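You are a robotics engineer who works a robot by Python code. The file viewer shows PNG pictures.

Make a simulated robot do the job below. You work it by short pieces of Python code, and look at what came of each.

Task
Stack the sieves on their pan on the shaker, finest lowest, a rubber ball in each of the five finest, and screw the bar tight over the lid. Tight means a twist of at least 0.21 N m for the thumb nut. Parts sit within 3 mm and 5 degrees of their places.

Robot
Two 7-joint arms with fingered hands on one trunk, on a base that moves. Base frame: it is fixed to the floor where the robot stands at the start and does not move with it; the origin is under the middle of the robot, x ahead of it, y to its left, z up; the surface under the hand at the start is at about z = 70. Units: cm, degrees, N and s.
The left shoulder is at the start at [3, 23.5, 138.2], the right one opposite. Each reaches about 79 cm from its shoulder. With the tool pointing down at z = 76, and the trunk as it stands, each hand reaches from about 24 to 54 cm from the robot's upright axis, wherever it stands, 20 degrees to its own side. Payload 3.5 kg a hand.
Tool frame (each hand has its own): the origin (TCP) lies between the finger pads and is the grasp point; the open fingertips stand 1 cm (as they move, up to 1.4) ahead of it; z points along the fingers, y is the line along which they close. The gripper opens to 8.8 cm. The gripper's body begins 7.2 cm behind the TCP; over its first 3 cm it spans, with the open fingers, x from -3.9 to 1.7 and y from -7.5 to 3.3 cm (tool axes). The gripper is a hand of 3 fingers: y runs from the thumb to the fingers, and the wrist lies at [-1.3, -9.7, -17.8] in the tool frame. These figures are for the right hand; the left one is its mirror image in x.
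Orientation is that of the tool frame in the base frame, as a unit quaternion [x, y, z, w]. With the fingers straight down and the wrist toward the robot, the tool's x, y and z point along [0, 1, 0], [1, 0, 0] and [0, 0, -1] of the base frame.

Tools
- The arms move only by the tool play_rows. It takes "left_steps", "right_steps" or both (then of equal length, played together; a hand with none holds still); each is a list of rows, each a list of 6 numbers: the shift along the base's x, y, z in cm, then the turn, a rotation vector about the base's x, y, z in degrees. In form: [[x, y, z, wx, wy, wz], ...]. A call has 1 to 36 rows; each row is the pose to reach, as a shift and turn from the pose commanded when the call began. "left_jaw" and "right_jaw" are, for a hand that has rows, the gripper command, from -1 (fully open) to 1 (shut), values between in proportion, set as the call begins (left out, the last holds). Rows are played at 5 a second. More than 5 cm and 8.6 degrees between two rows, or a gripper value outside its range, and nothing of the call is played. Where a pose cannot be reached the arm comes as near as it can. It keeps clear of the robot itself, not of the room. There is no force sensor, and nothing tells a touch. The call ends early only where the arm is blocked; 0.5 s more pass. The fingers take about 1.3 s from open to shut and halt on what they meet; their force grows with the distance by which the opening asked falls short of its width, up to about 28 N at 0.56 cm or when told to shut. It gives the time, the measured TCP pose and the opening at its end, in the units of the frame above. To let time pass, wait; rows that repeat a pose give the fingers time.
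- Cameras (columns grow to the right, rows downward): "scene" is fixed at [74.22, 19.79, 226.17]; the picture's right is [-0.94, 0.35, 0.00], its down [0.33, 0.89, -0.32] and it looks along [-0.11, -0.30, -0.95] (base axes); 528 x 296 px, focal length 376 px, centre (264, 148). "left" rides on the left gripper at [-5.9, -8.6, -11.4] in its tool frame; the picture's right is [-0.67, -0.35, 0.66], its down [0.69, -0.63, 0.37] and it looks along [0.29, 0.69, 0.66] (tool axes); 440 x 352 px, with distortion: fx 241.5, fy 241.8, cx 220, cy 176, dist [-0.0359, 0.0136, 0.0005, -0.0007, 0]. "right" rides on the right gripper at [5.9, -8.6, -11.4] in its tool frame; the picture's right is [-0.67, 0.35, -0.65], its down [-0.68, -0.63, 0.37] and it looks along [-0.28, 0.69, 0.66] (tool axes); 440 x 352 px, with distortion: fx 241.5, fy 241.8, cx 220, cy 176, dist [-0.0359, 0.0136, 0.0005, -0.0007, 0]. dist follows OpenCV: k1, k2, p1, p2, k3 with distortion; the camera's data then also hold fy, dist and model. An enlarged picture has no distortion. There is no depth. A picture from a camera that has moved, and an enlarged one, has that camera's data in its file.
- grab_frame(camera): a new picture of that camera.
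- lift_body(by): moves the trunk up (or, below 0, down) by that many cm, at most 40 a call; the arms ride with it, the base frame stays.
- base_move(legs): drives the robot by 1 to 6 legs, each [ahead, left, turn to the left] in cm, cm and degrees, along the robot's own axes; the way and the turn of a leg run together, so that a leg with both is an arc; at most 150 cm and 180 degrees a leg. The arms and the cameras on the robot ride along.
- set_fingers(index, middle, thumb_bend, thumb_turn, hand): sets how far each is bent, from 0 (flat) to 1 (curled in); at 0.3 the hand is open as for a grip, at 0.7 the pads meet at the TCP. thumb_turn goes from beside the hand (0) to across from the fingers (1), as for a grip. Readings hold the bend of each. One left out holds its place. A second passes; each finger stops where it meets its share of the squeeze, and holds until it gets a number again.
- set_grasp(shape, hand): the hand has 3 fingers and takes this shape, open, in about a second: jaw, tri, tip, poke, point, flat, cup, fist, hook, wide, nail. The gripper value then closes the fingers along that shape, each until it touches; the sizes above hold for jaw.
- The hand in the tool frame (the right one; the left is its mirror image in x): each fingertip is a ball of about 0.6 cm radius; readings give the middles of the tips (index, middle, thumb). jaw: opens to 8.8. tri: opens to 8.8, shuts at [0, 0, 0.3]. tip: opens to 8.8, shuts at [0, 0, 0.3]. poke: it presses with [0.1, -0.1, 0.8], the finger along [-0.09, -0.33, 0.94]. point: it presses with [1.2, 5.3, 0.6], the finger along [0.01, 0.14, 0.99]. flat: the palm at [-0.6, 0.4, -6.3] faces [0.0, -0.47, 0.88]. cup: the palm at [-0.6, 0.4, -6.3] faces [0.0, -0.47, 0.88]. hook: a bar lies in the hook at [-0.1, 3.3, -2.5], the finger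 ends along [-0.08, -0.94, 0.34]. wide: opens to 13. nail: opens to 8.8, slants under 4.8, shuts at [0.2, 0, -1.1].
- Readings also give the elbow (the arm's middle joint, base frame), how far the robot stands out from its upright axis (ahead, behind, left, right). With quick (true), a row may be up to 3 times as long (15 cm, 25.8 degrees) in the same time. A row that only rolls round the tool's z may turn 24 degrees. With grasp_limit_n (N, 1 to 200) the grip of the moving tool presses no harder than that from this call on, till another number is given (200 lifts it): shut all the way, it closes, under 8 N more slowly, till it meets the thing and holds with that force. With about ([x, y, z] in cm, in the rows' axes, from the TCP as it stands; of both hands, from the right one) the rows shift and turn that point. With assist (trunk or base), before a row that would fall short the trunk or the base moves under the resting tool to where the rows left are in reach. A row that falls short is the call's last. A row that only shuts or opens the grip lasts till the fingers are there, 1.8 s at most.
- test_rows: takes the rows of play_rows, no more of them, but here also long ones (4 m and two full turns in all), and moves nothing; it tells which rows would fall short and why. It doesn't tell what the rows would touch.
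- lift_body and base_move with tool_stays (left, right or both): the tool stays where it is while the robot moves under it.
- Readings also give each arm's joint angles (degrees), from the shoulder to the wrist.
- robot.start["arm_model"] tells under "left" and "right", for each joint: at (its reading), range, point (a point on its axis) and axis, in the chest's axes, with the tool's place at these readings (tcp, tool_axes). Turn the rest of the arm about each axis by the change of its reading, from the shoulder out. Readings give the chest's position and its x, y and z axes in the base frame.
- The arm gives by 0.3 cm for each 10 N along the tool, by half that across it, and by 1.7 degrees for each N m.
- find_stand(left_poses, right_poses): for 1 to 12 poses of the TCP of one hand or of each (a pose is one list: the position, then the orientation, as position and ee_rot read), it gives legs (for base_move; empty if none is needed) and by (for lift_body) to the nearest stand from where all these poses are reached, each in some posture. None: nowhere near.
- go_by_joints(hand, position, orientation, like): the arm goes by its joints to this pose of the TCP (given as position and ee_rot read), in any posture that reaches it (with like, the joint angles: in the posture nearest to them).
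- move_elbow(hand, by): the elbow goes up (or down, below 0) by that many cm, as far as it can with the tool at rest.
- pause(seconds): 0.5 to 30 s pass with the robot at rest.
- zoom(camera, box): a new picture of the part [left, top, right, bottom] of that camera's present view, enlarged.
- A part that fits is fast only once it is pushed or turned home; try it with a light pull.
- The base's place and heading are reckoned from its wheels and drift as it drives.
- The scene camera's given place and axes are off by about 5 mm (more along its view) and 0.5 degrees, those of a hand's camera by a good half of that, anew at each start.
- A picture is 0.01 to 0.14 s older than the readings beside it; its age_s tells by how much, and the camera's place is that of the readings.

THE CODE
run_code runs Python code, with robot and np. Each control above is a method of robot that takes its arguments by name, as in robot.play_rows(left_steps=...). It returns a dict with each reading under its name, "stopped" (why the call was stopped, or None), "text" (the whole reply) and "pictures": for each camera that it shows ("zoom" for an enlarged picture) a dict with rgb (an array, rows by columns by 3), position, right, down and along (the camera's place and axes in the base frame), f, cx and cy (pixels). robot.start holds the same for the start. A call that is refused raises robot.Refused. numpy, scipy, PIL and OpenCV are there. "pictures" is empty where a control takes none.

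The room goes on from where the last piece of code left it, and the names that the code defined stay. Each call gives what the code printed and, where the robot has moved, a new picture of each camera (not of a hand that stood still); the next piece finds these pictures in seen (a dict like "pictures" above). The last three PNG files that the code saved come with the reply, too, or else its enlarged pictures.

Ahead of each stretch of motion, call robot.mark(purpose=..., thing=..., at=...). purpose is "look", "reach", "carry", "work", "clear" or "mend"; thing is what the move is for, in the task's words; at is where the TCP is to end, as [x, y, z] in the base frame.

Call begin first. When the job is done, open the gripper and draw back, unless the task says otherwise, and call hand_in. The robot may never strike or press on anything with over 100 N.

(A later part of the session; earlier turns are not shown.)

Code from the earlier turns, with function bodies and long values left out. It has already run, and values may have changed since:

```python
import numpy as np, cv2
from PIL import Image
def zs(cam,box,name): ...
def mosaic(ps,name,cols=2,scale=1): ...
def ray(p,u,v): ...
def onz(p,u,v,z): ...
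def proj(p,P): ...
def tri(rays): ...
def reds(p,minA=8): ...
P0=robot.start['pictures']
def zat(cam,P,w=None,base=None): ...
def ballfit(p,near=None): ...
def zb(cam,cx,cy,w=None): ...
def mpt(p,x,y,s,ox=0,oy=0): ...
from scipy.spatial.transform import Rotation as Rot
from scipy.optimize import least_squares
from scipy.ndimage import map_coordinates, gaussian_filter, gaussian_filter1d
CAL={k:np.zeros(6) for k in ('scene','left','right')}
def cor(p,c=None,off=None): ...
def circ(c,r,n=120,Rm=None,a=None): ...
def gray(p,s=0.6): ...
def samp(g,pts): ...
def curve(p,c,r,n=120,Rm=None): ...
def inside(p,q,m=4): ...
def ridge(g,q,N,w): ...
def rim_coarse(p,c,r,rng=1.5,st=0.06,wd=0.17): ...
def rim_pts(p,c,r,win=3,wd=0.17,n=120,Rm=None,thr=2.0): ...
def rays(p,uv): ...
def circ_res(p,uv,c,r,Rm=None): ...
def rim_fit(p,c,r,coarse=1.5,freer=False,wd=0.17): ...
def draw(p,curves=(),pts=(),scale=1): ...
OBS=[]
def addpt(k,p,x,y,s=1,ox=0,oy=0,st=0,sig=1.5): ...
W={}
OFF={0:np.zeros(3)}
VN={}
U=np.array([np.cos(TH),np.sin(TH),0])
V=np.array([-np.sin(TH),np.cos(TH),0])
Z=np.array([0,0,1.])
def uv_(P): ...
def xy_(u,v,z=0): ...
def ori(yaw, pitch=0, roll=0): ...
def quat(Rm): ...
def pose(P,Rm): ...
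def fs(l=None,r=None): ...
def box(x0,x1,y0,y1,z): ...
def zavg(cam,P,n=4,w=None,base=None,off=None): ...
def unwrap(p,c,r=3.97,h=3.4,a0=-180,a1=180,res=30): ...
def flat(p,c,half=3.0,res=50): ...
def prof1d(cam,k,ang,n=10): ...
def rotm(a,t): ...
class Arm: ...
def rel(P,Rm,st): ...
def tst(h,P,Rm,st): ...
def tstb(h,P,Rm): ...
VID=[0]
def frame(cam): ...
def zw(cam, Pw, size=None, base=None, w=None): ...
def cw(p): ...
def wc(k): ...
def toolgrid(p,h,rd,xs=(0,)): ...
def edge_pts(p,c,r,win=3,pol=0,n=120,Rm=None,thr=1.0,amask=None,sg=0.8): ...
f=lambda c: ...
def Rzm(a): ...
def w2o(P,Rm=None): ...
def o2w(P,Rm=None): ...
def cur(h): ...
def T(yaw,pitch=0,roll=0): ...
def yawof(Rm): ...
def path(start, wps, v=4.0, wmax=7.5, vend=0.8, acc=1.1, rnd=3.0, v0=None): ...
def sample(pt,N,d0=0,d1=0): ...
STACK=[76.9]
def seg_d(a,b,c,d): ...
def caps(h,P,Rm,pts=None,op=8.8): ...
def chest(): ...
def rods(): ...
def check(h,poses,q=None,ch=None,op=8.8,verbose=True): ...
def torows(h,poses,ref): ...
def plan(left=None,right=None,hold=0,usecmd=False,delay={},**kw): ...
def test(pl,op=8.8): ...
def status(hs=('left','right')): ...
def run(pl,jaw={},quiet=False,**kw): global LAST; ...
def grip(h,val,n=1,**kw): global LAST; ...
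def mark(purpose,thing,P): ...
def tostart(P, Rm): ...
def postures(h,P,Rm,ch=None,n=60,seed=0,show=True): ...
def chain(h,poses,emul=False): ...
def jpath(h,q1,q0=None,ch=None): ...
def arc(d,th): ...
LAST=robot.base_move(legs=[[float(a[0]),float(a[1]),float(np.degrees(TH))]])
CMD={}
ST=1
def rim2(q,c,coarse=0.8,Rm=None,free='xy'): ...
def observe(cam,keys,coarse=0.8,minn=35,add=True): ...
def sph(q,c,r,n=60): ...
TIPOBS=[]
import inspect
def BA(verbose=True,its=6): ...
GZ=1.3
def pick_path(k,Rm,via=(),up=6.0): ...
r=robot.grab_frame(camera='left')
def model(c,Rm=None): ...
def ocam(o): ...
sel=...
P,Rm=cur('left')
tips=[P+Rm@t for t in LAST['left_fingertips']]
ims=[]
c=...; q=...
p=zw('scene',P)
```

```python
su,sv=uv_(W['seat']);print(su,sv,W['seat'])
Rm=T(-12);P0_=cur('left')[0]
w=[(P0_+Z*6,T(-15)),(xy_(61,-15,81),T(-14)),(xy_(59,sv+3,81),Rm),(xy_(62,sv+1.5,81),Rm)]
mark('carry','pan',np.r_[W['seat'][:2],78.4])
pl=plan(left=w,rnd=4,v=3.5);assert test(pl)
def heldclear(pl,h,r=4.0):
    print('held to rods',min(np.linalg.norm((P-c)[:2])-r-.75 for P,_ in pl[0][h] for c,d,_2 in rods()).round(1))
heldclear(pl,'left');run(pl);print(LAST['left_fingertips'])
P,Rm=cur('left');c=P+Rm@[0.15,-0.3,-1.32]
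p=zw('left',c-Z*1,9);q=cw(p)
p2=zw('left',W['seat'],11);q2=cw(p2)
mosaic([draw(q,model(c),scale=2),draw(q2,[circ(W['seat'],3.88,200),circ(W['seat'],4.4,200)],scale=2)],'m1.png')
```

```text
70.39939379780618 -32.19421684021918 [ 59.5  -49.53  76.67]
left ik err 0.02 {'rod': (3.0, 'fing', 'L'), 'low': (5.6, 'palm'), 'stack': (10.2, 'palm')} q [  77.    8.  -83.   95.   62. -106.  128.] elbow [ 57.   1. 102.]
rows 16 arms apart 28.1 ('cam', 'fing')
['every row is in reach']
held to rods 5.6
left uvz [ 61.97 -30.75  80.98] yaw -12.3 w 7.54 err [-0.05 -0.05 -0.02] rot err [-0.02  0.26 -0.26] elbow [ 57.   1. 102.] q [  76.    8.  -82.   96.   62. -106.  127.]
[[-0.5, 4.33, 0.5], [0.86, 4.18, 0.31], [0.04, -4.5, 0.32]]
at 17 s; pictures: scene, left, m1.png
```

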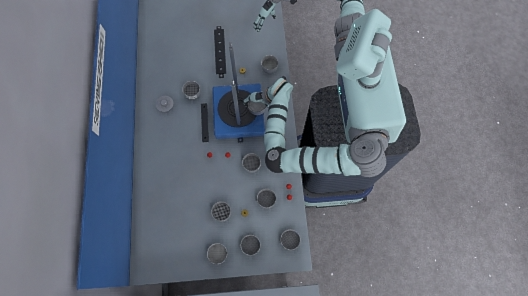

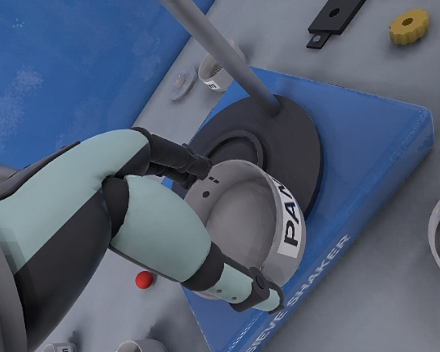

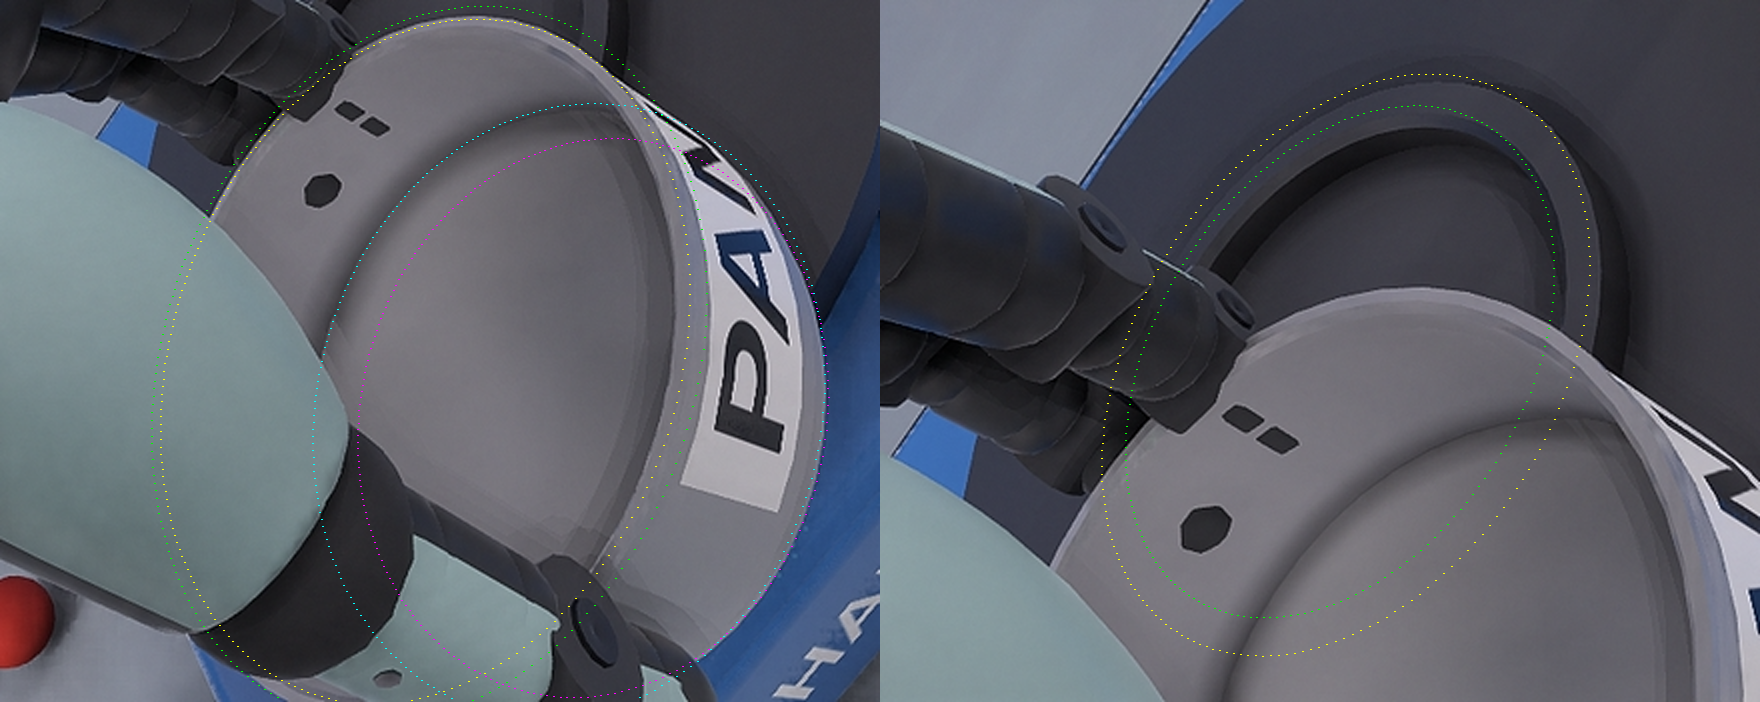

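```python
HPOLY={'left':np.array([(0,160),(70,140),(135,122),(160,130),(200,148),(214,158),(210,172),(196,184),(192,205),(212,232),(230,252),(262,266),(284,290),(290,315),(275,328),(240,320),(190,300),(120,262),(60,352),(0,352)],float)}
HPOLY['right']=np.array([(440-x+5,y-9) for x,y in HPOLY['left']],float)
def tobase(p,uv,base): return proj(base,base['position']+rays(p,uv)*10)
def nothand(p,uv,base):
    if p['cam']=='scene' or len(uv)==0: return np.ones(len(uv),bool)
    b=tobase(p,uv,base);poly=HPOLY[p['cam']].astype(np.float32)
    return np.array([cv2.pointPolygonTest(poly,(float(x),float(y)),True)<-1 for x,y in b])
def cedge(q,c,r,Rm,win,am,n=180,pol=0,thr=2.5):
    im=q.setdefault('_sm',None)
    if im is None: im=q['_sm']=[gaussian_filter(q.get('f32',q['rgb'].astype(np.float32))[...,k],.8) for k in range(3)]
    uv,N,s=curve(q,c,r,n,Rm);ts=np.arange(-win,win+.01,.25);T_=np.stack([-N[:,1],N[:,0]],1)
    G=np.stack([np.stack([sum(samp(g,uv+N*(t+1)+T_*k)-samp(g,uv+N*(t-1)+T_*k) for k in (-2,0,2))/3 for t in ts],1) for g in im],-1)
    lum=G.mean(-1);Vv=np.sqrt(lum**2+3*((G-lum[...,None])**2).sum(-1))
    if pol: Vv=Vv*(lum*pol>-1)
    Vw=Vv*np.exp(-0.5*(ts/win)**2)
    i=Vw.argmax(1);ok=(Vv[np.arange(n),i]>thr)&(i>0)&(i<len(ts)-1)&inside(q,uv,6)&am
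    return (uv+N*ts[i][:,None])[ok]
SIEVE=[(3.96,0,'all',0),(3.78,0,'near',1),(3.86,-2.9,'near',0),(3.66,-3.59,'near2',0)]
def tiltm(t): return Rot.from_rotvec([t[0],t[1],0]).as_matrix()
def fitbody(ps,base,c0,feats=SIEVE,sig=(.5,.5,.2,.04,.04),wins=(.3,.18,.09,.05),occl=None,t0=(0,0)):
    qs=[cw(p) for p in ps];x0=np.r_[c0,t0];x=x0.copy();n=180;a=np.linspace(0,2*np.pi,n,endpoint=False)
    for wn in wins:
        E_=[];Rm=tiltm(x[3:])
        for p,q in zip(ps,qs):
            for r,dz,side,pol in feats:
                c=x[:3]+Rm[:,2]*dz;d=(q['position']-c)@Rm;cs_=(np.cos(a)*d[0]+np.sin(a)*d[1]-r)/np.linalg.norm(d)
                am={'all':a>-1,'near':cs_>0.05,'near2':cs_>0.2,'far':cs_<-0.1}[side]
                uv=cedge(q,c,r,Rm,max(1.5,wn*q['f']/max((c-q['position'])@q['along'],3)),am,n,pol)
                uv=uv[nothand(p,uv,base)]
                if occl is not None and len(uv): uv=uv[~occl(q,uv)]
                if len(uv): E_.append((q,uv,r,dz))
        def f(x):
            Rm=tiltm(x[3:]);return np.concatenate([circ_res(q,uv,x[:3]+Rm[:,2]*dz,r,Rm) for q,uv,r,dz in E_])
        fs_=1.5 if wn>.15 else .6
        rob=lambda r:np.sign(r)*np.sqrt(np.log1p((r/fs_)**2))*.5
        s=least_squares(lambda x:np.r_[rob(f(x)),(x-x0)/sig],x,x_scale=[.1,.1,.1,.02,.02]);x=s.x
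    r=f(x);sd=np.sqrt(np.diag(np.linalg.inv(s.jac.T@s.jac)))
    ims=[draw(q,[circ(x[:3]+tiltm(x[3:])[:,2]*dz,r_,240,tiltm(x[3:])) for r_,dz,_,_2 in feats],np.concatenate([e[1] for e in E_ if e[0] is q] or [np.zeros((0,2))]),scale=2) for q in qs]
    return x,dict(n=int((np.abs(r)<1).sum()),of=len(r),sd=sd,ims=ims,E=E_)
def behind(c,Rm=np.eye(3),r=4.05,h=3.7):
    def occ(q,uv):
        hull=cv2.convexHull(np.vstack([proj(q,circ(c,r,60,Rm)),proj(q,circ(c-Rm[:,2]*h,r-.25,60,Rm))]).astype(np.float32))
        return np.array([cv2.pointPolygonTest(hull,(float(x),float(y)),False)>=0 for x,y in uv])
    return occ
HELD={}
def held(h,guess=(0.1,-0.1,-1.3),sig=(.4,.4,.25,.04,.04)):
    P,Rm=cur(h);base=frame(h);c=P+Rm@guess;p=zw(h,c-Z*1,9.5,base)
    x,inf=fitbody([p],base,c,sig=sig)
    Rs=tiltm(x[3:]);HELD[h]=((x[:3]-P)@Rm,Rm.T@Rs)
    print('held',HELD[h][0],'tilt',np.degrees(x[3:]),'n',inf['n'],inf['of'],'sd',inf['sd'][:3],np.degrees(inf['sd'][3:]),'bottom',(x[:3]-Rs[:,2]*3.6-P)@Rm)
    return x,inf,base
x,inf,base=held('left')
p2=zw('left',W['seat'],11,base)
RING=[(4.4,0,'all',0),(3.88,0,'near',1),(3.76,-.12,'far',1)]
y,inf2=fitbody([p2],base,W['seat'],RING,sig=(.5,.5,.1,.002,.002),occl=behind(x[:3],tiltm(x[3:])))
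print(y[:3]-W['seat'],inf2['n'],inf2['of'],inf2['sd'])
mosaic(inf['ims']+inf2['ims'],'m1.png')
```

```text
held [ 0.33 -0.21 -1.14] tilt [-1.28  0.7 ] n 156 177 sd [0.01 0.01 0.03] [0.2  0.11] bottom [ 0.25 -0.2   2.46]
[-0.19  0.08 -0.09] 135 135 [0.07 0.03 0.06 0.   0.  ]
at 17 s; pictures: m1.png
```

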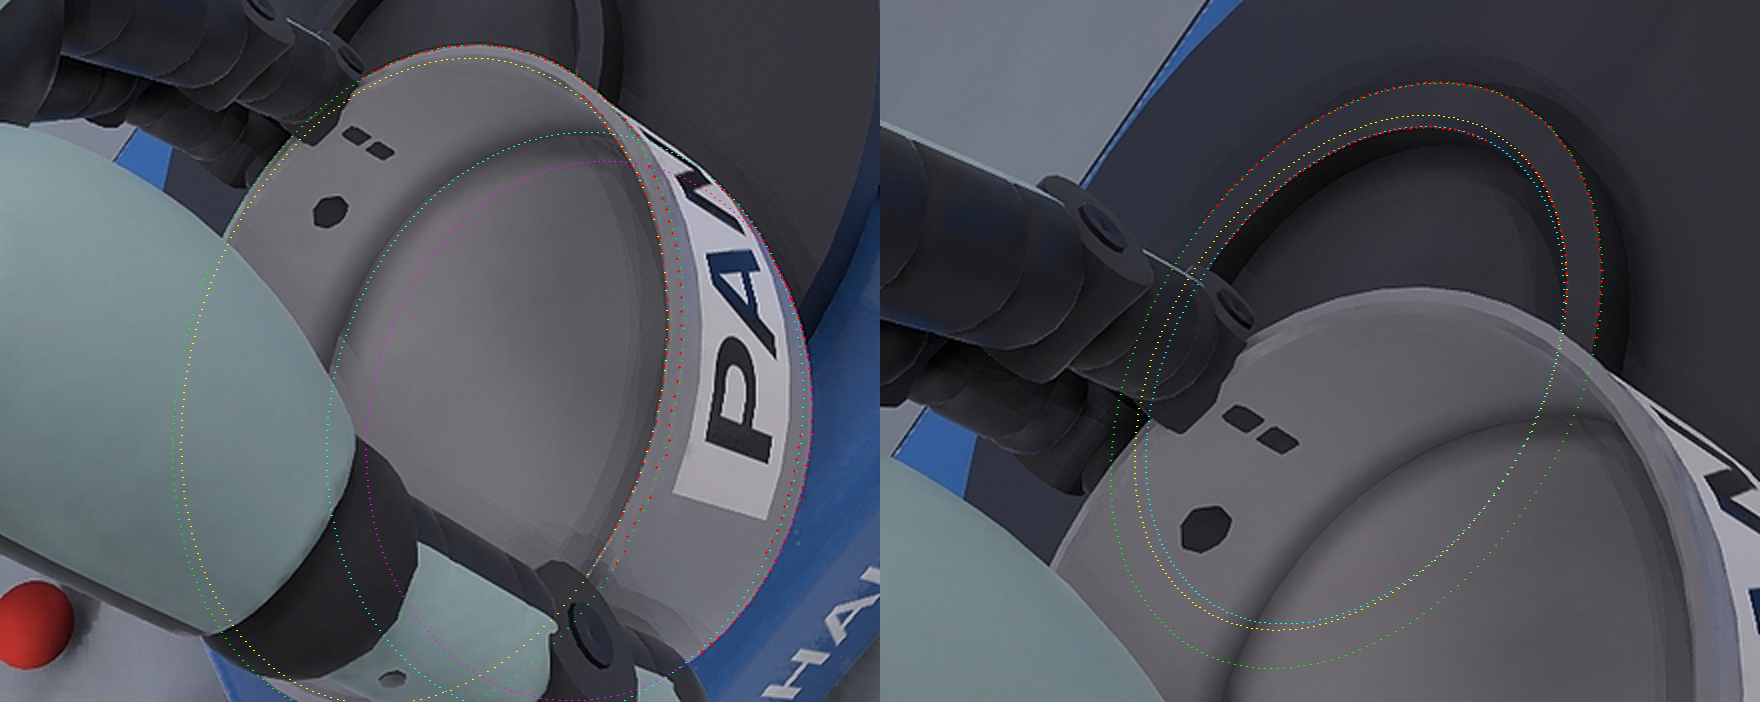

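```python
def level(h,Rm):
    # tool orientation near Rm that holds the thing level
    ax=Rm@HELD[h][1][:,2];v=np.cross(ax,Z);return Rot.from_rotvec(v/ max(np.linalg.norm(v),1e-9)*np.arcsin(np.linalg.norm(v))).as_matrix()@Rm
def tcp_for(h,top,Rm): return np.array(top)-Rm@HELD[h][0]
ring=y[:3].copy();Rm=level('left',T(-10))
hov=tcp_for('left',ring+Z*(3.6+.55),Rm);print(hov,cur('left')[0])
pl=plan(left=[(hov-U*2.5+Z*.9,Rm),(hov,Rm)],rnd=2,v=2.2,vend=.5);assert test(pl);heldclear(pl,'left');run(pl)
x,inf,base=held('left',HELD['left'][0])
d=base['position']-ring;d[2]=0;d/=np.linalg.norm(d)
p2=zw('left',ring+d*2.5,8,base)
y2,inf2=fitbody([p2],base,ring,[(4.4,0,'all',0)],sig=(.3,.3,.05,.002,.002),occl=behind(x[:3],tiltm(x[3:]),3.98))
print(y2[:3]-ring,inf2['n'],inf2['of'],inf2['sd'],'pan bottom - ring',x[:3]-tiltm(x[3:])[:,2]*3.6-y2[:3])
mosaic(inf['ims']+inf2['ims'],'m1.png')
```

```text
[ 59.36 -49.81  79.58] [ 51.74 -45.93  80.98]
left ik err 0.01 {'rod': (3.2, 'palm', 'L'), 'low': (11.2, 'palm'), 'stack': (8.3, 'palm')} q [ 80.   2. -80.  72.  59. -90. 111.] elbow [ 57.  -2. 103.]
rows 6 arms apart 24.0 ('cam', 'fing')
['every row is in reach']
held to rods 2.4
left uvz [ 70.57 -32.62  79.48] yaw -9.8 w 7.55 err [ 0.19 -0.17 -0.1 ] rot err [-0.34 -0.23  0.15] elbow [ 57.  -2. 103.] q [ 80.   3. -81.  73.  58. -90. 112.]
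held [ 0.16 -0.2  -1.18] tilt [0.78 2.22] n 120 145 sd [0.02 0.01 0.03] [0.23 0.13] bottom [ 0.08 -0.36  2.41]
[ 0.08 -0.17 -0.  ] 46 47 [0.02 0.01 0.05 0.   0.  ] pan bottom - ring [-0.1  -0.1   0.49]
at 19 s; pictures: scene, left, m1.png
```

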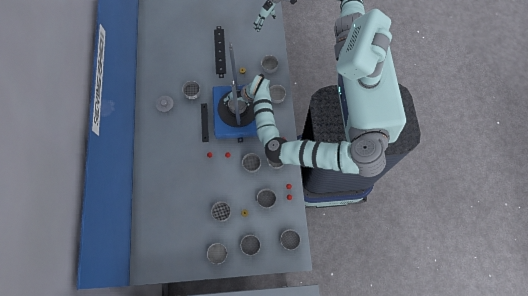

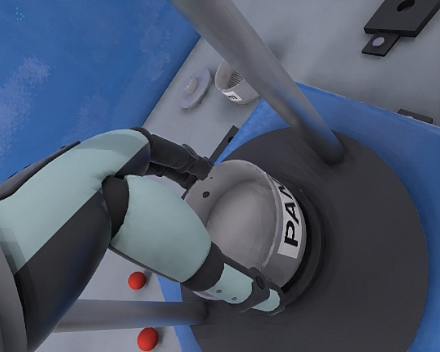

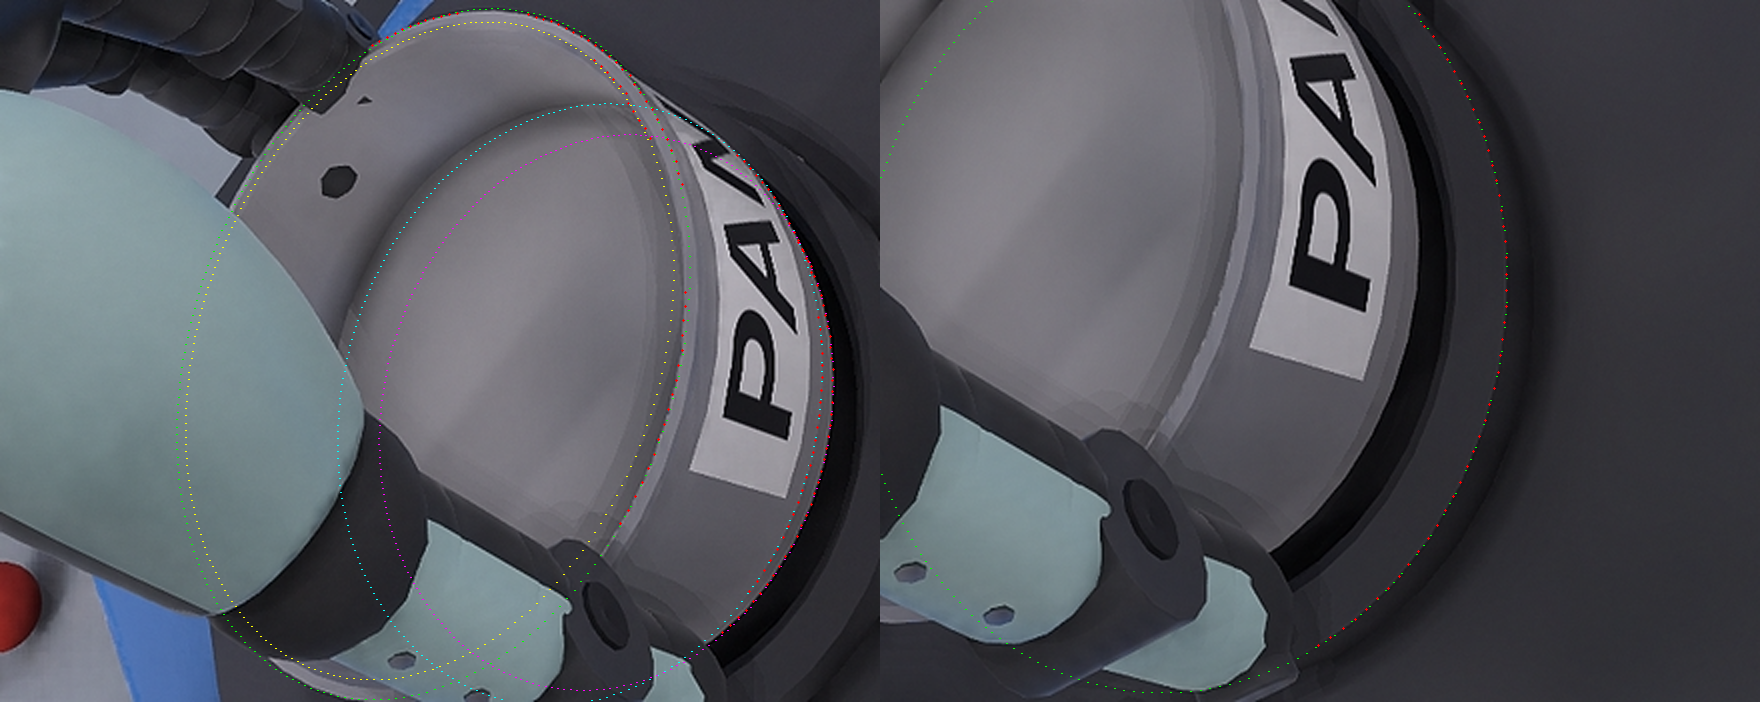

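```python
SIEVE=[(3.96,0,'far',0),(3.96,0,'side',-1),(3.78,0,'near',1),(3.86,-2.9,'near',0),(3.66,-3.59,'near2',0)]
def fitbody(ps,base,c0,feats=None,sig=(.5,.5,.2,.04,.04),wins=(.15,.09,.05),occl=None,t0=(0,0),starts=7,rng=.2):
    feats=feats or SIEVE
    qs=[cw(p) for p in ps];x0=np.r_[c0,t0];n=180;a=np.linspace(0,2*np.pi,n,endpoint=False);best=None;sig=np.array(sig)
    d=qs[0]['position']-c0;d[2]=0;d/=np.linalg.norm(d);e=np.cross(Z,d)
    inits=[0*d,d*rng,-d*rng,e*rng,-e*rng,d*rng*2,-d*rng*2][:starts]
    for i0 in inits:
        x=x0+np.r_[i0,0,0]
        for wn in wins:
            E_=[];Rm=tiltm(x[3:])
            for p,q in zip(ps,qs):
                for r,dz,side,pol in feats:
                    c=x[:3]+Rm[:,2]*dz;dd=(q['position']-c)@Rm;cs_=(np.cos(a)*dd[0]+np.sin(a)*dd[1]-r)/np.linalg.norm(dd)
                    am={'all':a>-1,'near':cs_>0.05,'near2':cs_>0.2,'far':cs_<-0.1,'side':cs_>=-0.1}[side]
                    uv=cedge(q,c,r,Rm,max(1.5,wn*q['f']/max((c-q['position'])@q['along'],3)),am,n,pol)
                    uv=uv[nothand(p,uv,base)]
                    if occl is not None and len(uv): uv=uv[~occl(q,uv)]
                    if len(uv): E_.append((q,uv,r,dz))
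            if not E_: break
            def f(x):
                Rm=tiltm(x[3:]);return np.concatenate([circ_res(q,uv,x[:3]+Rm[:,2]*dz,r,Rm) for q,uv,r,dz in E_])
            fs_=1.5 if wn>.12 else .6
            rob=lambda r:np.sign(r)*np.sqrt(np.log1p((r/fs_)**2))*.5
            s=least_squares(lambda x:np.r_[rob(f(x)),(x-x0)/sig],x,x_scale=[.1,.1,.1,.02,.02],max_nfev=15);x=s.x
        if not E_: continue
        r=f(x);sc_=np.exp(-(r/.8)**2).sum()-2*(((x-x0)/sig)**2).sum()
        if best is None or sc_>best[0]: best=(sc_,x.copy(),r,s,E_)
    sc_,x,r,s,E_=best
    sd=np.sqrt(np.diag(np.linalg.inv(s.jac.T@s.jac)))
    ims=[draw(q,[circ(x[:3]+tiltm(x[3:])[:,2]*dz,r_,240,tiltm(x[3:])) for r_,dz,_,_2 in feats],np.concatenate([e[1] for e in E_ if e[0] is q] or [np.zeros((0,2))]),scale=2) for q in qs]
    return x,dict(n=int((np.abs(r)<1).sum()),of=len(r),sd=sd,ims=ims,E=E_)
x,inf,base=held('left',(0.25,-.2,-1.15))
print('pan bottom - ring',x[:3]-tiltm(x[3:])[:,2]*3.6-y2[:3],LAST['left_fingertips'])
mosaic(inf['ims'],'m1.png',cols=1)
```

```text
held [ 0.18 -0.23 -1.09] tilt [-0.29  0.29] n 162 191 sd [0.01 0.01 0.02] [0.19 0.12] bottom [ 0.09 -0.25  2.5 ]
pan bottom - ring [ 0.01 -0.13  0.4 ] [[-0.5, 4.33, 0.5], [0.86, 4.18, 0.31], [0.04, -4.5, 0.32]]
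at 19 s; pictures: m1.png
```

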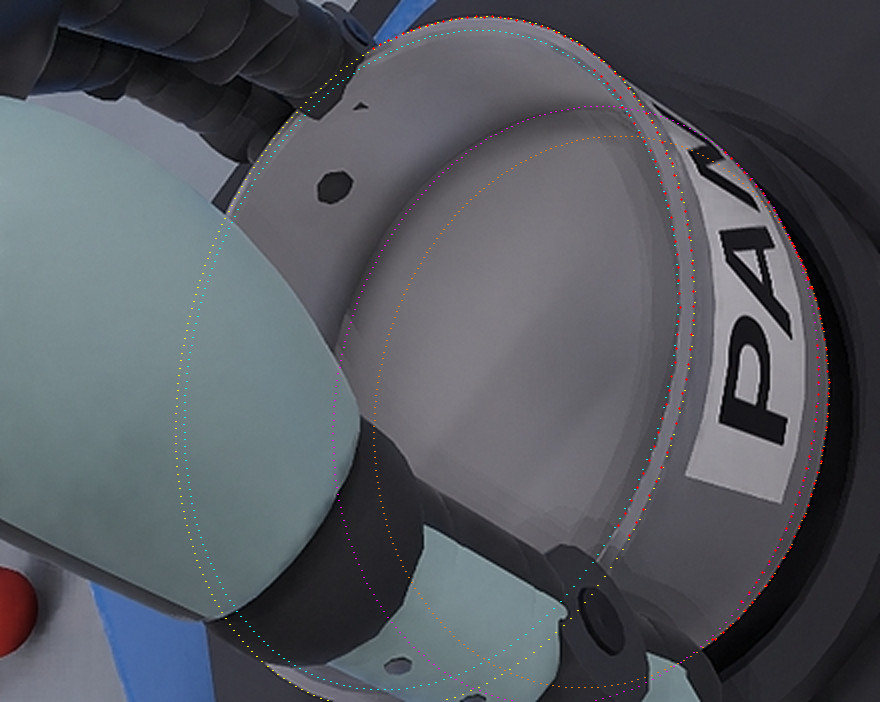

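```python
MOUNT={}
for h in ('left','right'):
    p=P0[h];Rm=Rot.from_quat(robot.start[h+'_ee_rot']).as_matrix();M=np.stack([p['right'],p['down'],p['along']],1)
    u_,_,vt=np.linalg.svd(Rm.T@M);MOUNT[h]=((p['position']-np.array(robot.start[h+'_position']))@Rm,u_@vt);print(h,MOUNT[h][0])
def live(h):
    p=frame(h);M=np.stack([p['right'],p['down'],p['along']],1);u_,_,vt=np.linalg.svd(M@MOUNT[h][1].T);Rm=u_@vt
    return o2w(p['position']-Rm@MOUNT[h][0],Rm)
a,b=live('left'),cur('left');print(a[0]-b[0],np.degrees(Rot.from_matrix(a[1]@b[1].T).as_rotvec()),a[0]-CMD['left'][0])
def nudge(h,steps,jaw=None,rot=None,quiet=False,**kw):
    # rows given as world shifts from the commanded pose
    P,Rm=CMD[h];n=len(steps)
    poses=[(P+np.array(s),Rm if rot is None else Rot.from_rotvec(np.radians(rot)*min(1,(i+1)/max(1,n-2))).as_matrix()@Rm) for i,s in enumerate(steps)]
    run(({h:poses},{h:CMD[h]}),jaw={} if jaw is None else {h:jaw},quiet=quiet,**kw)
e=np.array([0,.12,0])
nudge('left',[e-Z*.15,e-Z*.45,e-Z*.75,e-Z*1.0,e-Z*1.05])
print(live('left')[0]-cur('left')[0])
x,inf,base=held('left',HELD['left'][0]);print('top - ring',x[:3]-y2[:3])
mosaic(inf['ims'],'m1.png',cols=1)
```

```text
left [ -5.81  -8.33 -11.5 ]
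right [  5.85  -8.62 -11.61]
[-0.29  0.09 -0.06] [-0.23  0.06 -0.09] [-0.1  -0.08 -0.16]
left uvz [ 70.42 -32.4   78.57] yaw -9.8 w 7.61 err [ 0.11 -0.04  0.04] rot err [-0.34 -0.23  0.15] elbow [ 56.  -2. 103.] q [ 79.   3. -81.  72.  57. -89. 111.]
[-0.32  0.05 -0.19]
held [ 0.13 -0.27 -0.92] tilt [-0.6   0.03] n 168 195 sd [0.02 0.01 0.03] [0.21 0.12] bottom [ 0.03 -0.26  2.68]
top - ring [-0.11  0.11  2.92]
at 20 s; pictures: scene, left, m1.png
```

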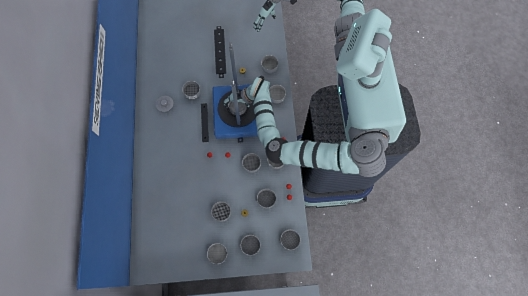

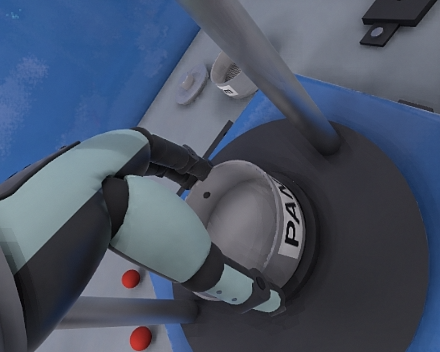

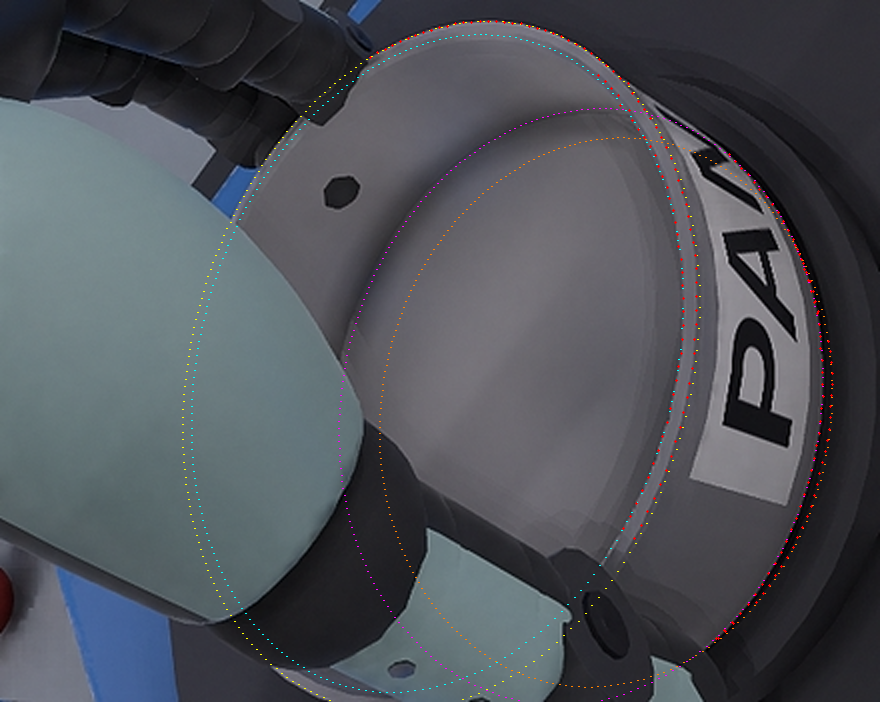

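```python
SPEC={'left':([-5.9,-8.6,-11.4],[[-.67,-.35,.66],[.69,-.63,.37],[.29,.69,.66]]),'right':([5.9,-8.6,-11.4],[[-.67,.35,-.65],[-.68,-.63,.37],[-.28,.69,.66]])}
for h,(t,M) in SPEC.items():
    u_,_,vt=np.linalg.svd(np.array(M).T);Mn=u_@vt
    print(h,np.degrees(Rot.from_matrix(MOUNT[h][1]@Mn.T).as_rotvec()))
    MOUNT[h]=(np.array(t),Mn)
def toolof(p):
    h=p['cam'];M=np.stack([p['right'],p['down'],p['along']],1);u_,_,vt=np.linalg.svd(M@MOUNT[h][1].T);Rm=u_@vt
    return p['position']-Rm@MOUNT[h][0],Rm
PAIRS={'left':[],'right':[]}
def cur(h):
    P,Rm=toolof(frame(h));Pr=np.array(LAST[h+'_position']);Rr=Rot.from_quat(LAST[h+'_ee_rot']).as_matrix()
    d=np.r_[(Pr-P)@Rm,np.degrees(Rot.from_matrix(Rm.T@Rr).as_rotvec())]
    if not PAIRS[h] or np.abs(PAIRS[h][-1]-d).max()>.02: PAIRS[h].append(d)
    return o2w(P,Rm)
live=cur
N_=[]
for i,(h,p,t,uv) in enumerate(TIPOBS):
    P,Rm=toolof(p);tip=np.array([[.54,4.91,.15],[-.9,5.01,.28]][i%2])*[1 if h=='right' else -1,1,1]
    print(h,(t-P)@Rm-tip);N_.append((h,p,P+Rm@tip,uv))
TIPOBS=N_
BA(['zt','pan','seat','A','H','b1'])
for v in VN: print(v,VN[v][:3]*57.3,VN[v][3:])
cur('left');cur('right');print(PAIRS)
x,inf,base=held('left',(0.2,-.1,-1.2));print(x[:3]-W['seat'])
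Image.fromarray(inf['ims'][0]).save('m1.png')
```

```text
left [-0.04  0.01 -0.08]
right [-0.   -0.3  -0.01]
left [-0.06 -0.12  0.11]
left [-0.08 -0.13  0.1 ]
right [ 0.3  -0.04  0.21]
right [ 0.26 -0.01  0.24]
W A [ 37.89 -67.39] +- [0.07 0.05]
W pan [ 75.24 -24.01] +- [0.06 0.04]
W H [87.01  5.82] +- [0.08 0.06]
W zt [74.13] +- [0.07]
W b1 [ 45.41 -30.29  71.69] +- [0.06 0.04 0.07]
W seat [ 59.46 -49.61  76.97] +- [0.06 0.04 0.07]
C scene [ 0.11  0.16 -0.51  0.64  0.04 -0.12] +- [0.05 0.07 0.08 0.19 0.15 0.1 ]
C left [ 0.27  0.35 -0.1  -0.18 -0.13  0.23] +- [0.05 0.04 0.05 0.05 0.04 0.09]
C right [ 0.06  0.16  0.02 -0.01  0.26 -0.26] +- [0.06 0.04 0.05 0.05 0.05 0.08]
O 1 [ 0.09 -0.14  0.09] +- [0.06 0.05 0.05]
res []
1 [ 0.07 -0.13  0.  ] [-0.01 -0.1   0.12]
2 [-0.05 -0.03 -0.03] [ 0.05 -0.01 -0.06]
3 [-0.03 -0.06 -0.11] [-0.02  0.04  0.02]
4 [ 0.01 -0.02 -0.09] [ 0.02 -0.02  0.01]
5 [-0.03 -0.04  0.  ] [-0.02  0.02  0.01]
6 [ 0.06 -0.06 -0.06] [-0.   -0.02  0.01]
7 [ 0.05 -0.06 -0.02] [-0.02 -0.   -0.  ]
{'left': [array([-0.02,  0.04, -0.08,  0.02,  0.13, -0.05])], 'right': [array([ 0.13, -0.02,  0.16,  0.04,  0.42,  0.01])]}
held [ 0.02 -0.35 -1.3 ] tilt [-0.68  0.05] n 163 195 sd [0.02 0.01 0.03] [0.2  0.12] bottom [-0.08 -0.35  2.29]
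[-0.29  0.04  2.83]
at 20 s; pictures: m1.png
```

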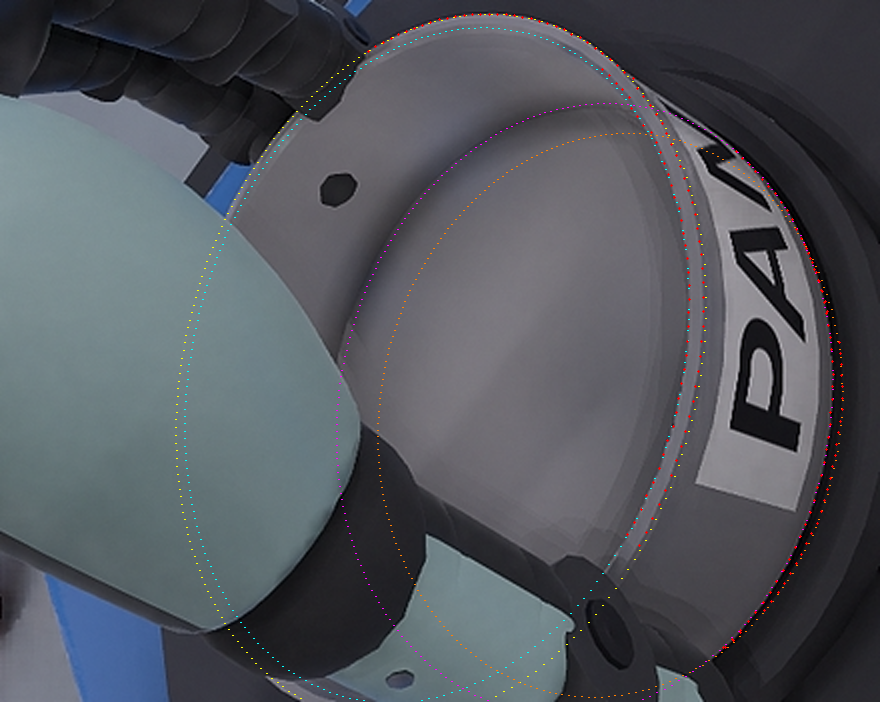

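```python
# the held pan's middle is known from the fingertips: use it as one more calibration point
pb=dict(base);Pt,Rt=toolof(pb);qq=cw(pb)
# add ring edge of this view
d=base['position']-W['seat'];d[2]=0;d/=np.linalg.norm(d);p2=zw('left',W['seat']+d*2.5,8,base)
y2,inf2=fitbody([p2],base,W['seat']+[-.2,0,0],[(4.4,0,'all',0)],sig=(.3,.3,.03,.002,.002),occl=behind(x[:3],tiltm(x[3:]),3.98,2.9))
print('ring',y2[:3]-W['seat'],inf2['n'],inf2['of'],'pan-ring',x[:3]-y2[:3])
VID[0]+=1;p2['vid']=VID[0];uv=inf2['E'][0][1];OBS.append(dict(p=p2,k='seat',uv=uv[np.abs(circ_res(cw(p2),uv,y2[:3],4.4))<1],st=ST,rk='sro'))
Mq=np.stack([qq['right'],qq['down'],qq['along']],1);INCAM=[('left',(x[:3]-qq['position'])@Mq,-0.12)]
def intool(h,c,pc):
    t,M=MOUNT[h];return t+M@c[3:]+M@Rot.from_rotvec(c[:3]).as_matrix()@pc
print(intool('left',CAL['left'],INCAM[0][1]))
src=inspect.getsource(BA) if False else None
# as a pseudo picture point: seen from a virtual camera it pins the tool-y coordinate
class _E: pass
CALOBS=[]
_BA=BA
import types
def BA(verbose=True,its=6):
    # wrap: express in-hand constraints through TIPOBS-like blocks
    global proj
    return _BA(verbose,its)
BA(['zt','H','seat','E'])
print(intool('left',CAL['left'],INCAM[0][1]),VN[VID[0]][3:])
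```

```text
ring [-0.36 -0.02 -0.01] 45 45 pan-ring [0.07 0.07 2.84]
[ 0.02 -0.35 -1.3 ]
W E [ 51.51 -22.59] +- [0.06 0.03]
W H [87.13  5.77] +- [0.08 0.06]
W zt [74.07] +- [0.07]
W seat [ 59.42 -49.61  76.9 ] +- [0.06 0.04 0.07]
C scene [ 0.12  0.2  -0.35  0.51  0.1  -0.13] +- [0.05 0.07 0.07 0.19 0.15 0.1 ]
C left [ 0.36  0.43  0.   -0.26 -0.12  0.34] +- [0.05 0.04 0.05 0.04 0.04 0.08]
C right [-0.04  0.22  0.13 -0.1   0.21 -0.27] +- [0.05 0.03 0.05 0.05 0.04 0.08]
O 1 [ 0.08 -0.15  0.07] +- [0.06 0.04 0.05]
res []
[ 0.09 -0.24 -1.28] [-0.11 -0.04  0.06]
at 20 s; pictures: 611_zoom.png
```

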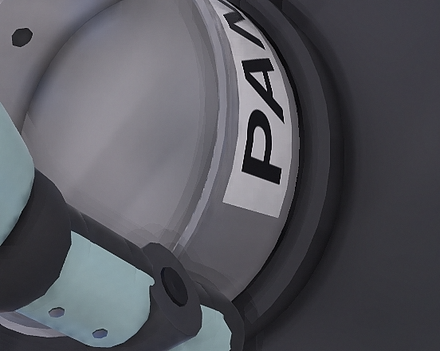

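```python
su,sv=uv_(W['seat']);STACK[0]=79.8
def withhold(pl,n,hs=None):
    out,ref=pl;return {h:[ref[h]]*n+out[h] for h in out},ref
def split(pl,i):
    out,ref=pl;return ({h:out[h][:i] for h in out},ref),({h:out[h][i:] for h in out},{h:out[h][i-1] for h in out})
P,Rm=cur('left');g=wc('H')-Z*GZ
w=[(P+Z*4.2,Rm),(xy_(59,sv+1,P[2]+5.5),T(-12)),(xy_(59.5,-16,85),T(-16)),(g+Z*8-U*4-V*5,T(-28)),(g+Z*5.5,T(-30))]
pl=withhold(plan(left=w,rnd=3,v=4.2),3);assert test(pl)
mark('clear','pan',xy_(59,sv+1,P[2]+5.5))
a,b=split(pl,10);run(a,jaw={'left':-1},quiet=True)
ims=[]
base=frame('left');c=np.r_[W['seat'][:2],79.8];p=zw('left',c-Z,11,base)
x,inf=fitbody([p],base,c,SIEVE[:3],sig=(.4,.4,.3,.03,.03));print('pan top',x[:3]-W['seat'],np.degrees(x[3:]),inf['n'],inf['of']);ims+=inf['ims']
mark('reach','sieve',g);run(b)
ims+=[cv2.resize(i,None,fx=2,fy=2) for i in observe('left',['H'],.6)]
mosaic(ims,'m1.png')
```

```text
left ik err 0.03 {'rod': (2.9, 'palm', 'L'), 'low': (9.9, 'palm'), 'stack': (4.3, 'palm')} q [ 60.  65. -73.  48. 143. -45. -45.] elbow [ 49.  29. 108.]
rows 26 arms apart 24.2 ('cam', 'fing')
['every row is in reach']
pan top [-0.04  0.21  2.87] [-0.13  0.07] 243 255
left uvz [82.52 28.44 78.31] yaw -30.1 w 7.91 err [-0.04  0.04  0.04] rot err [ 0.16  0.25 -0.06] elbow [ 48.  29. 107.] q [ 59.  64. -69.  49. 139. -47. -43.]
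left H [-0.09  0.02] 91 0.22
at 28 s; pictures: scene, left, m1.png
```

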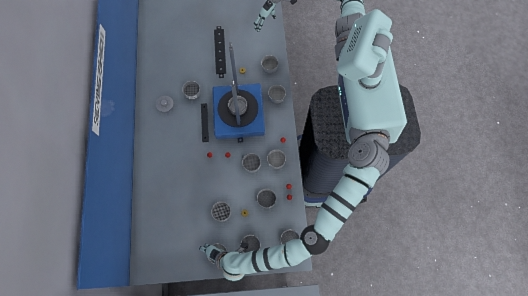

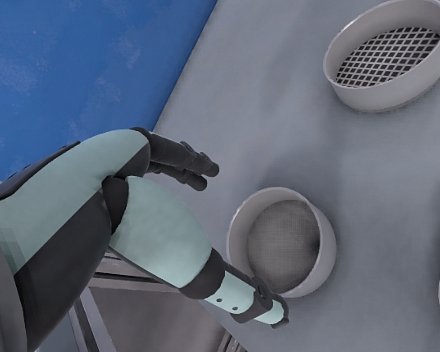

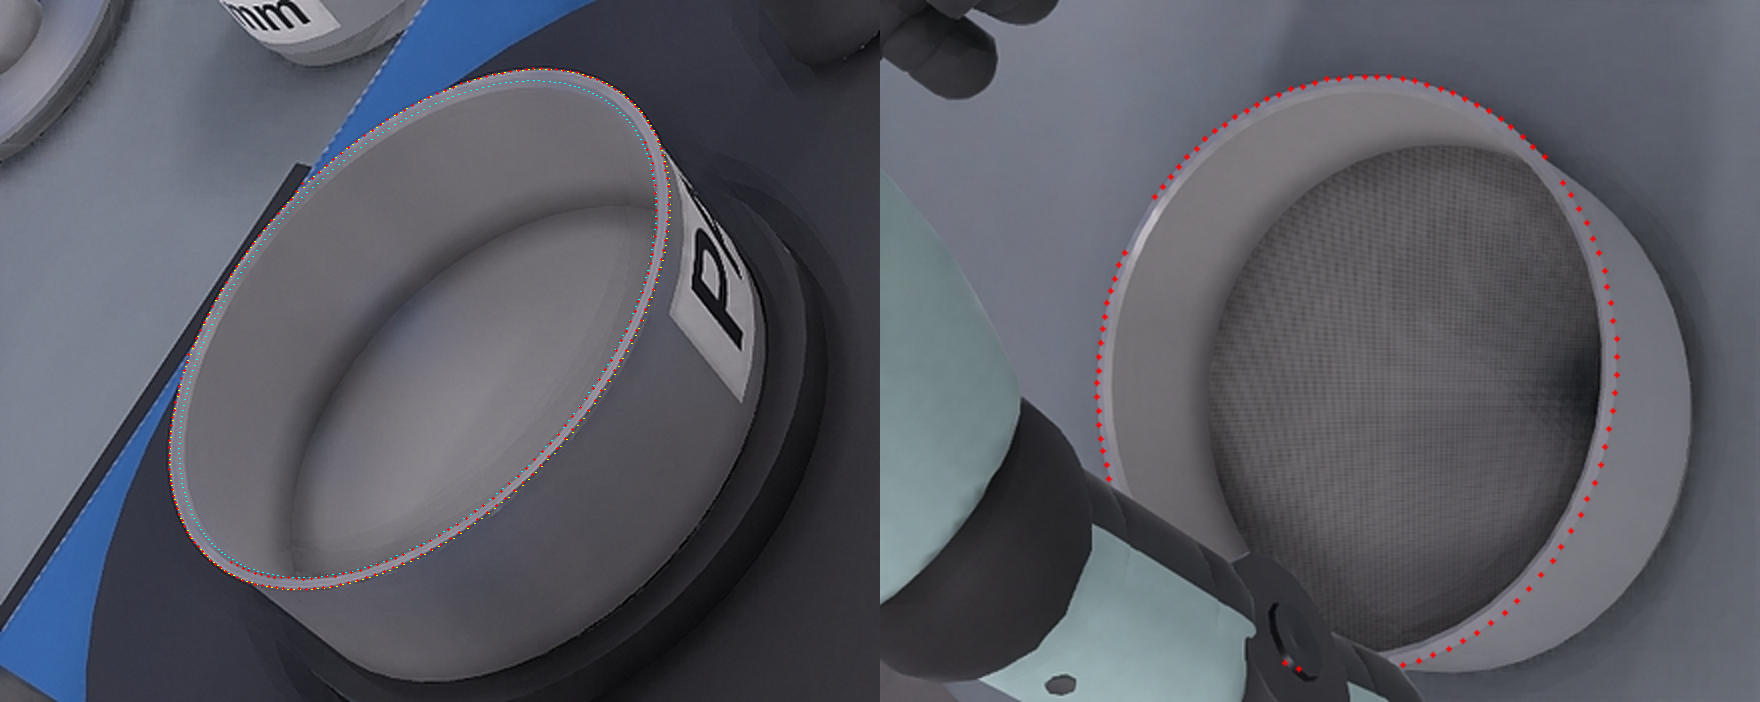

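```python
print(LAST['text'][:420])
print(W['H'],cur('left')[0]-wc('H'))
```

```text
clock: 28.0
left_position: [87.11, 6.01, 78.19]
left_ee_rot: [0.924, 0.382, -0.001, -0.003]
left_width: 7.91
left_shape: jaw
left_bend: [0.31, 0.3, 0.35, 0.97]
left_fingertips: [[-0.7, 5.05, 0.19], [0.9, 4.99, 0.27], [0.0, -5.16, 0.05]]
left_joint angles: [58.9, 64.5, -68.9, 48.9, 138.9, -46.7, -42.9]
left_elbow: [54.46, 15.75, 107.37]
right_position: [35.0, -79.97, 85.16]
right_ee_rot: [0.569, 0.822, 0.001, -0.002]

[87.13  5.77] [-0.04  0.04  4.24]
at 30 s; pictures: none, as the robot has not moved
```

```python
def descend(h,g,Rm,jaw=None,v=2.5):
    pl=plan(**{h:[(g,Rm)]},v=v,vend=.7);run(pl,jaw={} if jaw is None else {h:jaw},quiet=True)
def close(h,lim=18,n=7):
    grip(h,1,n,grasp_limit_n=lim)
descend('left',wc('H')+[-.07,0,-GZ],T(-30),jaw=-1);status(['left']);print(LAST['left_fingertips'])
close('left');print(LAST['clock'])
x,inf,base=held('left',(0.1,-.2,-1.3));mosaic(inf['ims'],'m1.png',cols=1)
```

```text
left uvz [82.58 28.4  72.76] yaw -30.0 w 7.91 err [ 0.07 -0.01 -0.01] rot err [-0.2  -0.07  0.01] elbow [ 50.  26. 103.] q [ 55.  54. -63.  34. 141. -49. -53.]
[[-0.7, 5.05, 0.19], [0.9, 4.99, 0.27], [0.0, -5.16, 0.05]]
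left width 7.08 [[-0.46, 4.27, 0.36], [0.98, 4.34, 0.3], [0.01, -4.18, 0.15]] None
35.2
held [-0.02 -0.11 -1.23] tilt [-0.28  0.04] n 187 199 sd [0.01 0.01 0.03] [0.19 0.11] bottom [-0.03 -0.11  2.37]
at 35 s; pictures: scene, left, m1.png
```

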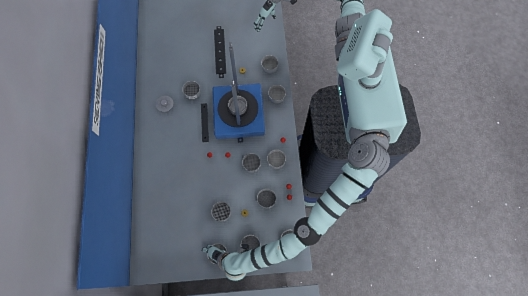

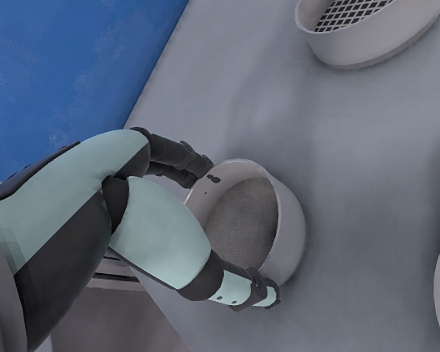

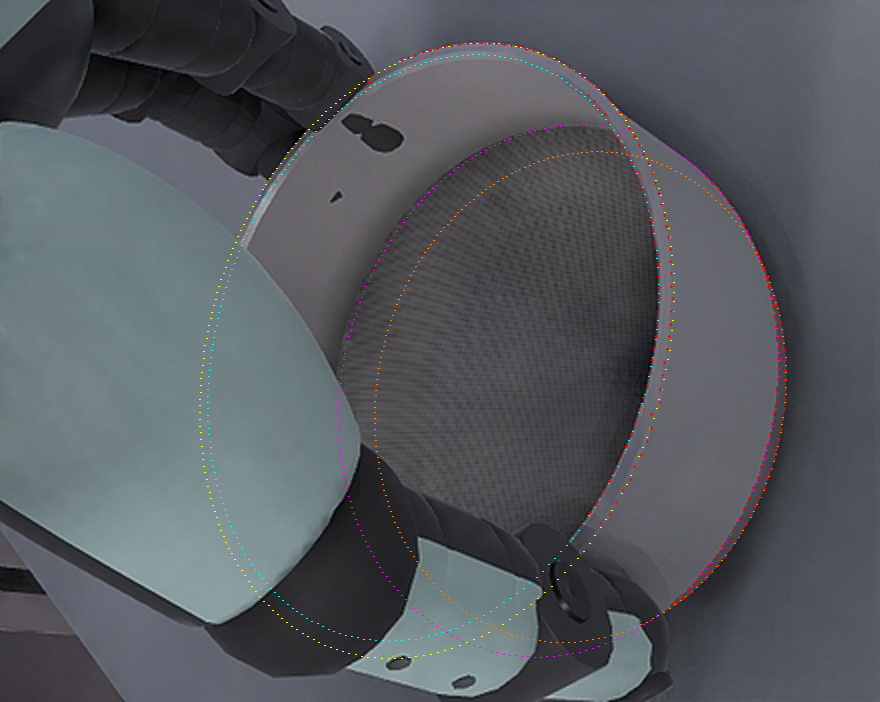

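```python
print(LAST['left_bend'])
def showR(Rm,P,deg=15):
    d=P0['scene']['position']-P;d[2]=0;d/=np.linalg.norm(d)
    return Rot.from_rotvec(np.radians(deg)*np.cross(d,Z)).as_matrix()@Rm
P,Rm=cur('left');ps_=xy_(62,-11,86);Rs=showR(T(18),ps_,14)
w=[(P+Z*6,Rm),(ps_,Rs)]
pl=plan(left=w,rnd=3.5,v=4);assert test(pl);heldclear(pl,'left')
mark('carry','sieve',np.r_[W['seat'][:2],81.4]);run(pl)
P,Rm=cur('left');c=P+Rm@HELD['left'][0]
p=zavg('scene',c,4);Image.fromarray(cv2.resize(p['rgb'],None,fx=3,fy=3,interpolation=cv2.INTER_CUBIC)).save('m1.png')
```

```text
[0.37, 0.36, 0.43, 0.98]
left ik err 0.03 {'rod': (11.5, 'palm', 'L'), 'low': (6.0, 'palm'), 'stack': (18.8, 'cam')} q [ 149.   -8. -141.  118.   96.  -47.  167.] elbow [ 47. -14. 131.]
rows 16 arms apart 40.5 ('cam', 'fing')
['every row is in reach']
held to rods 11.4
left uvz [ 61.87 -10.94  85.82] yaw 17.5 w 7.01 err [-0.11  0.09 -0.18] rot err [0.   0.1  0.09] elbow [ 57.  -2. 127.] q [ 126.   15. -124.  120.   97.  -88.  172.]
at 39 s; pictures: scene, left, m1.png
```

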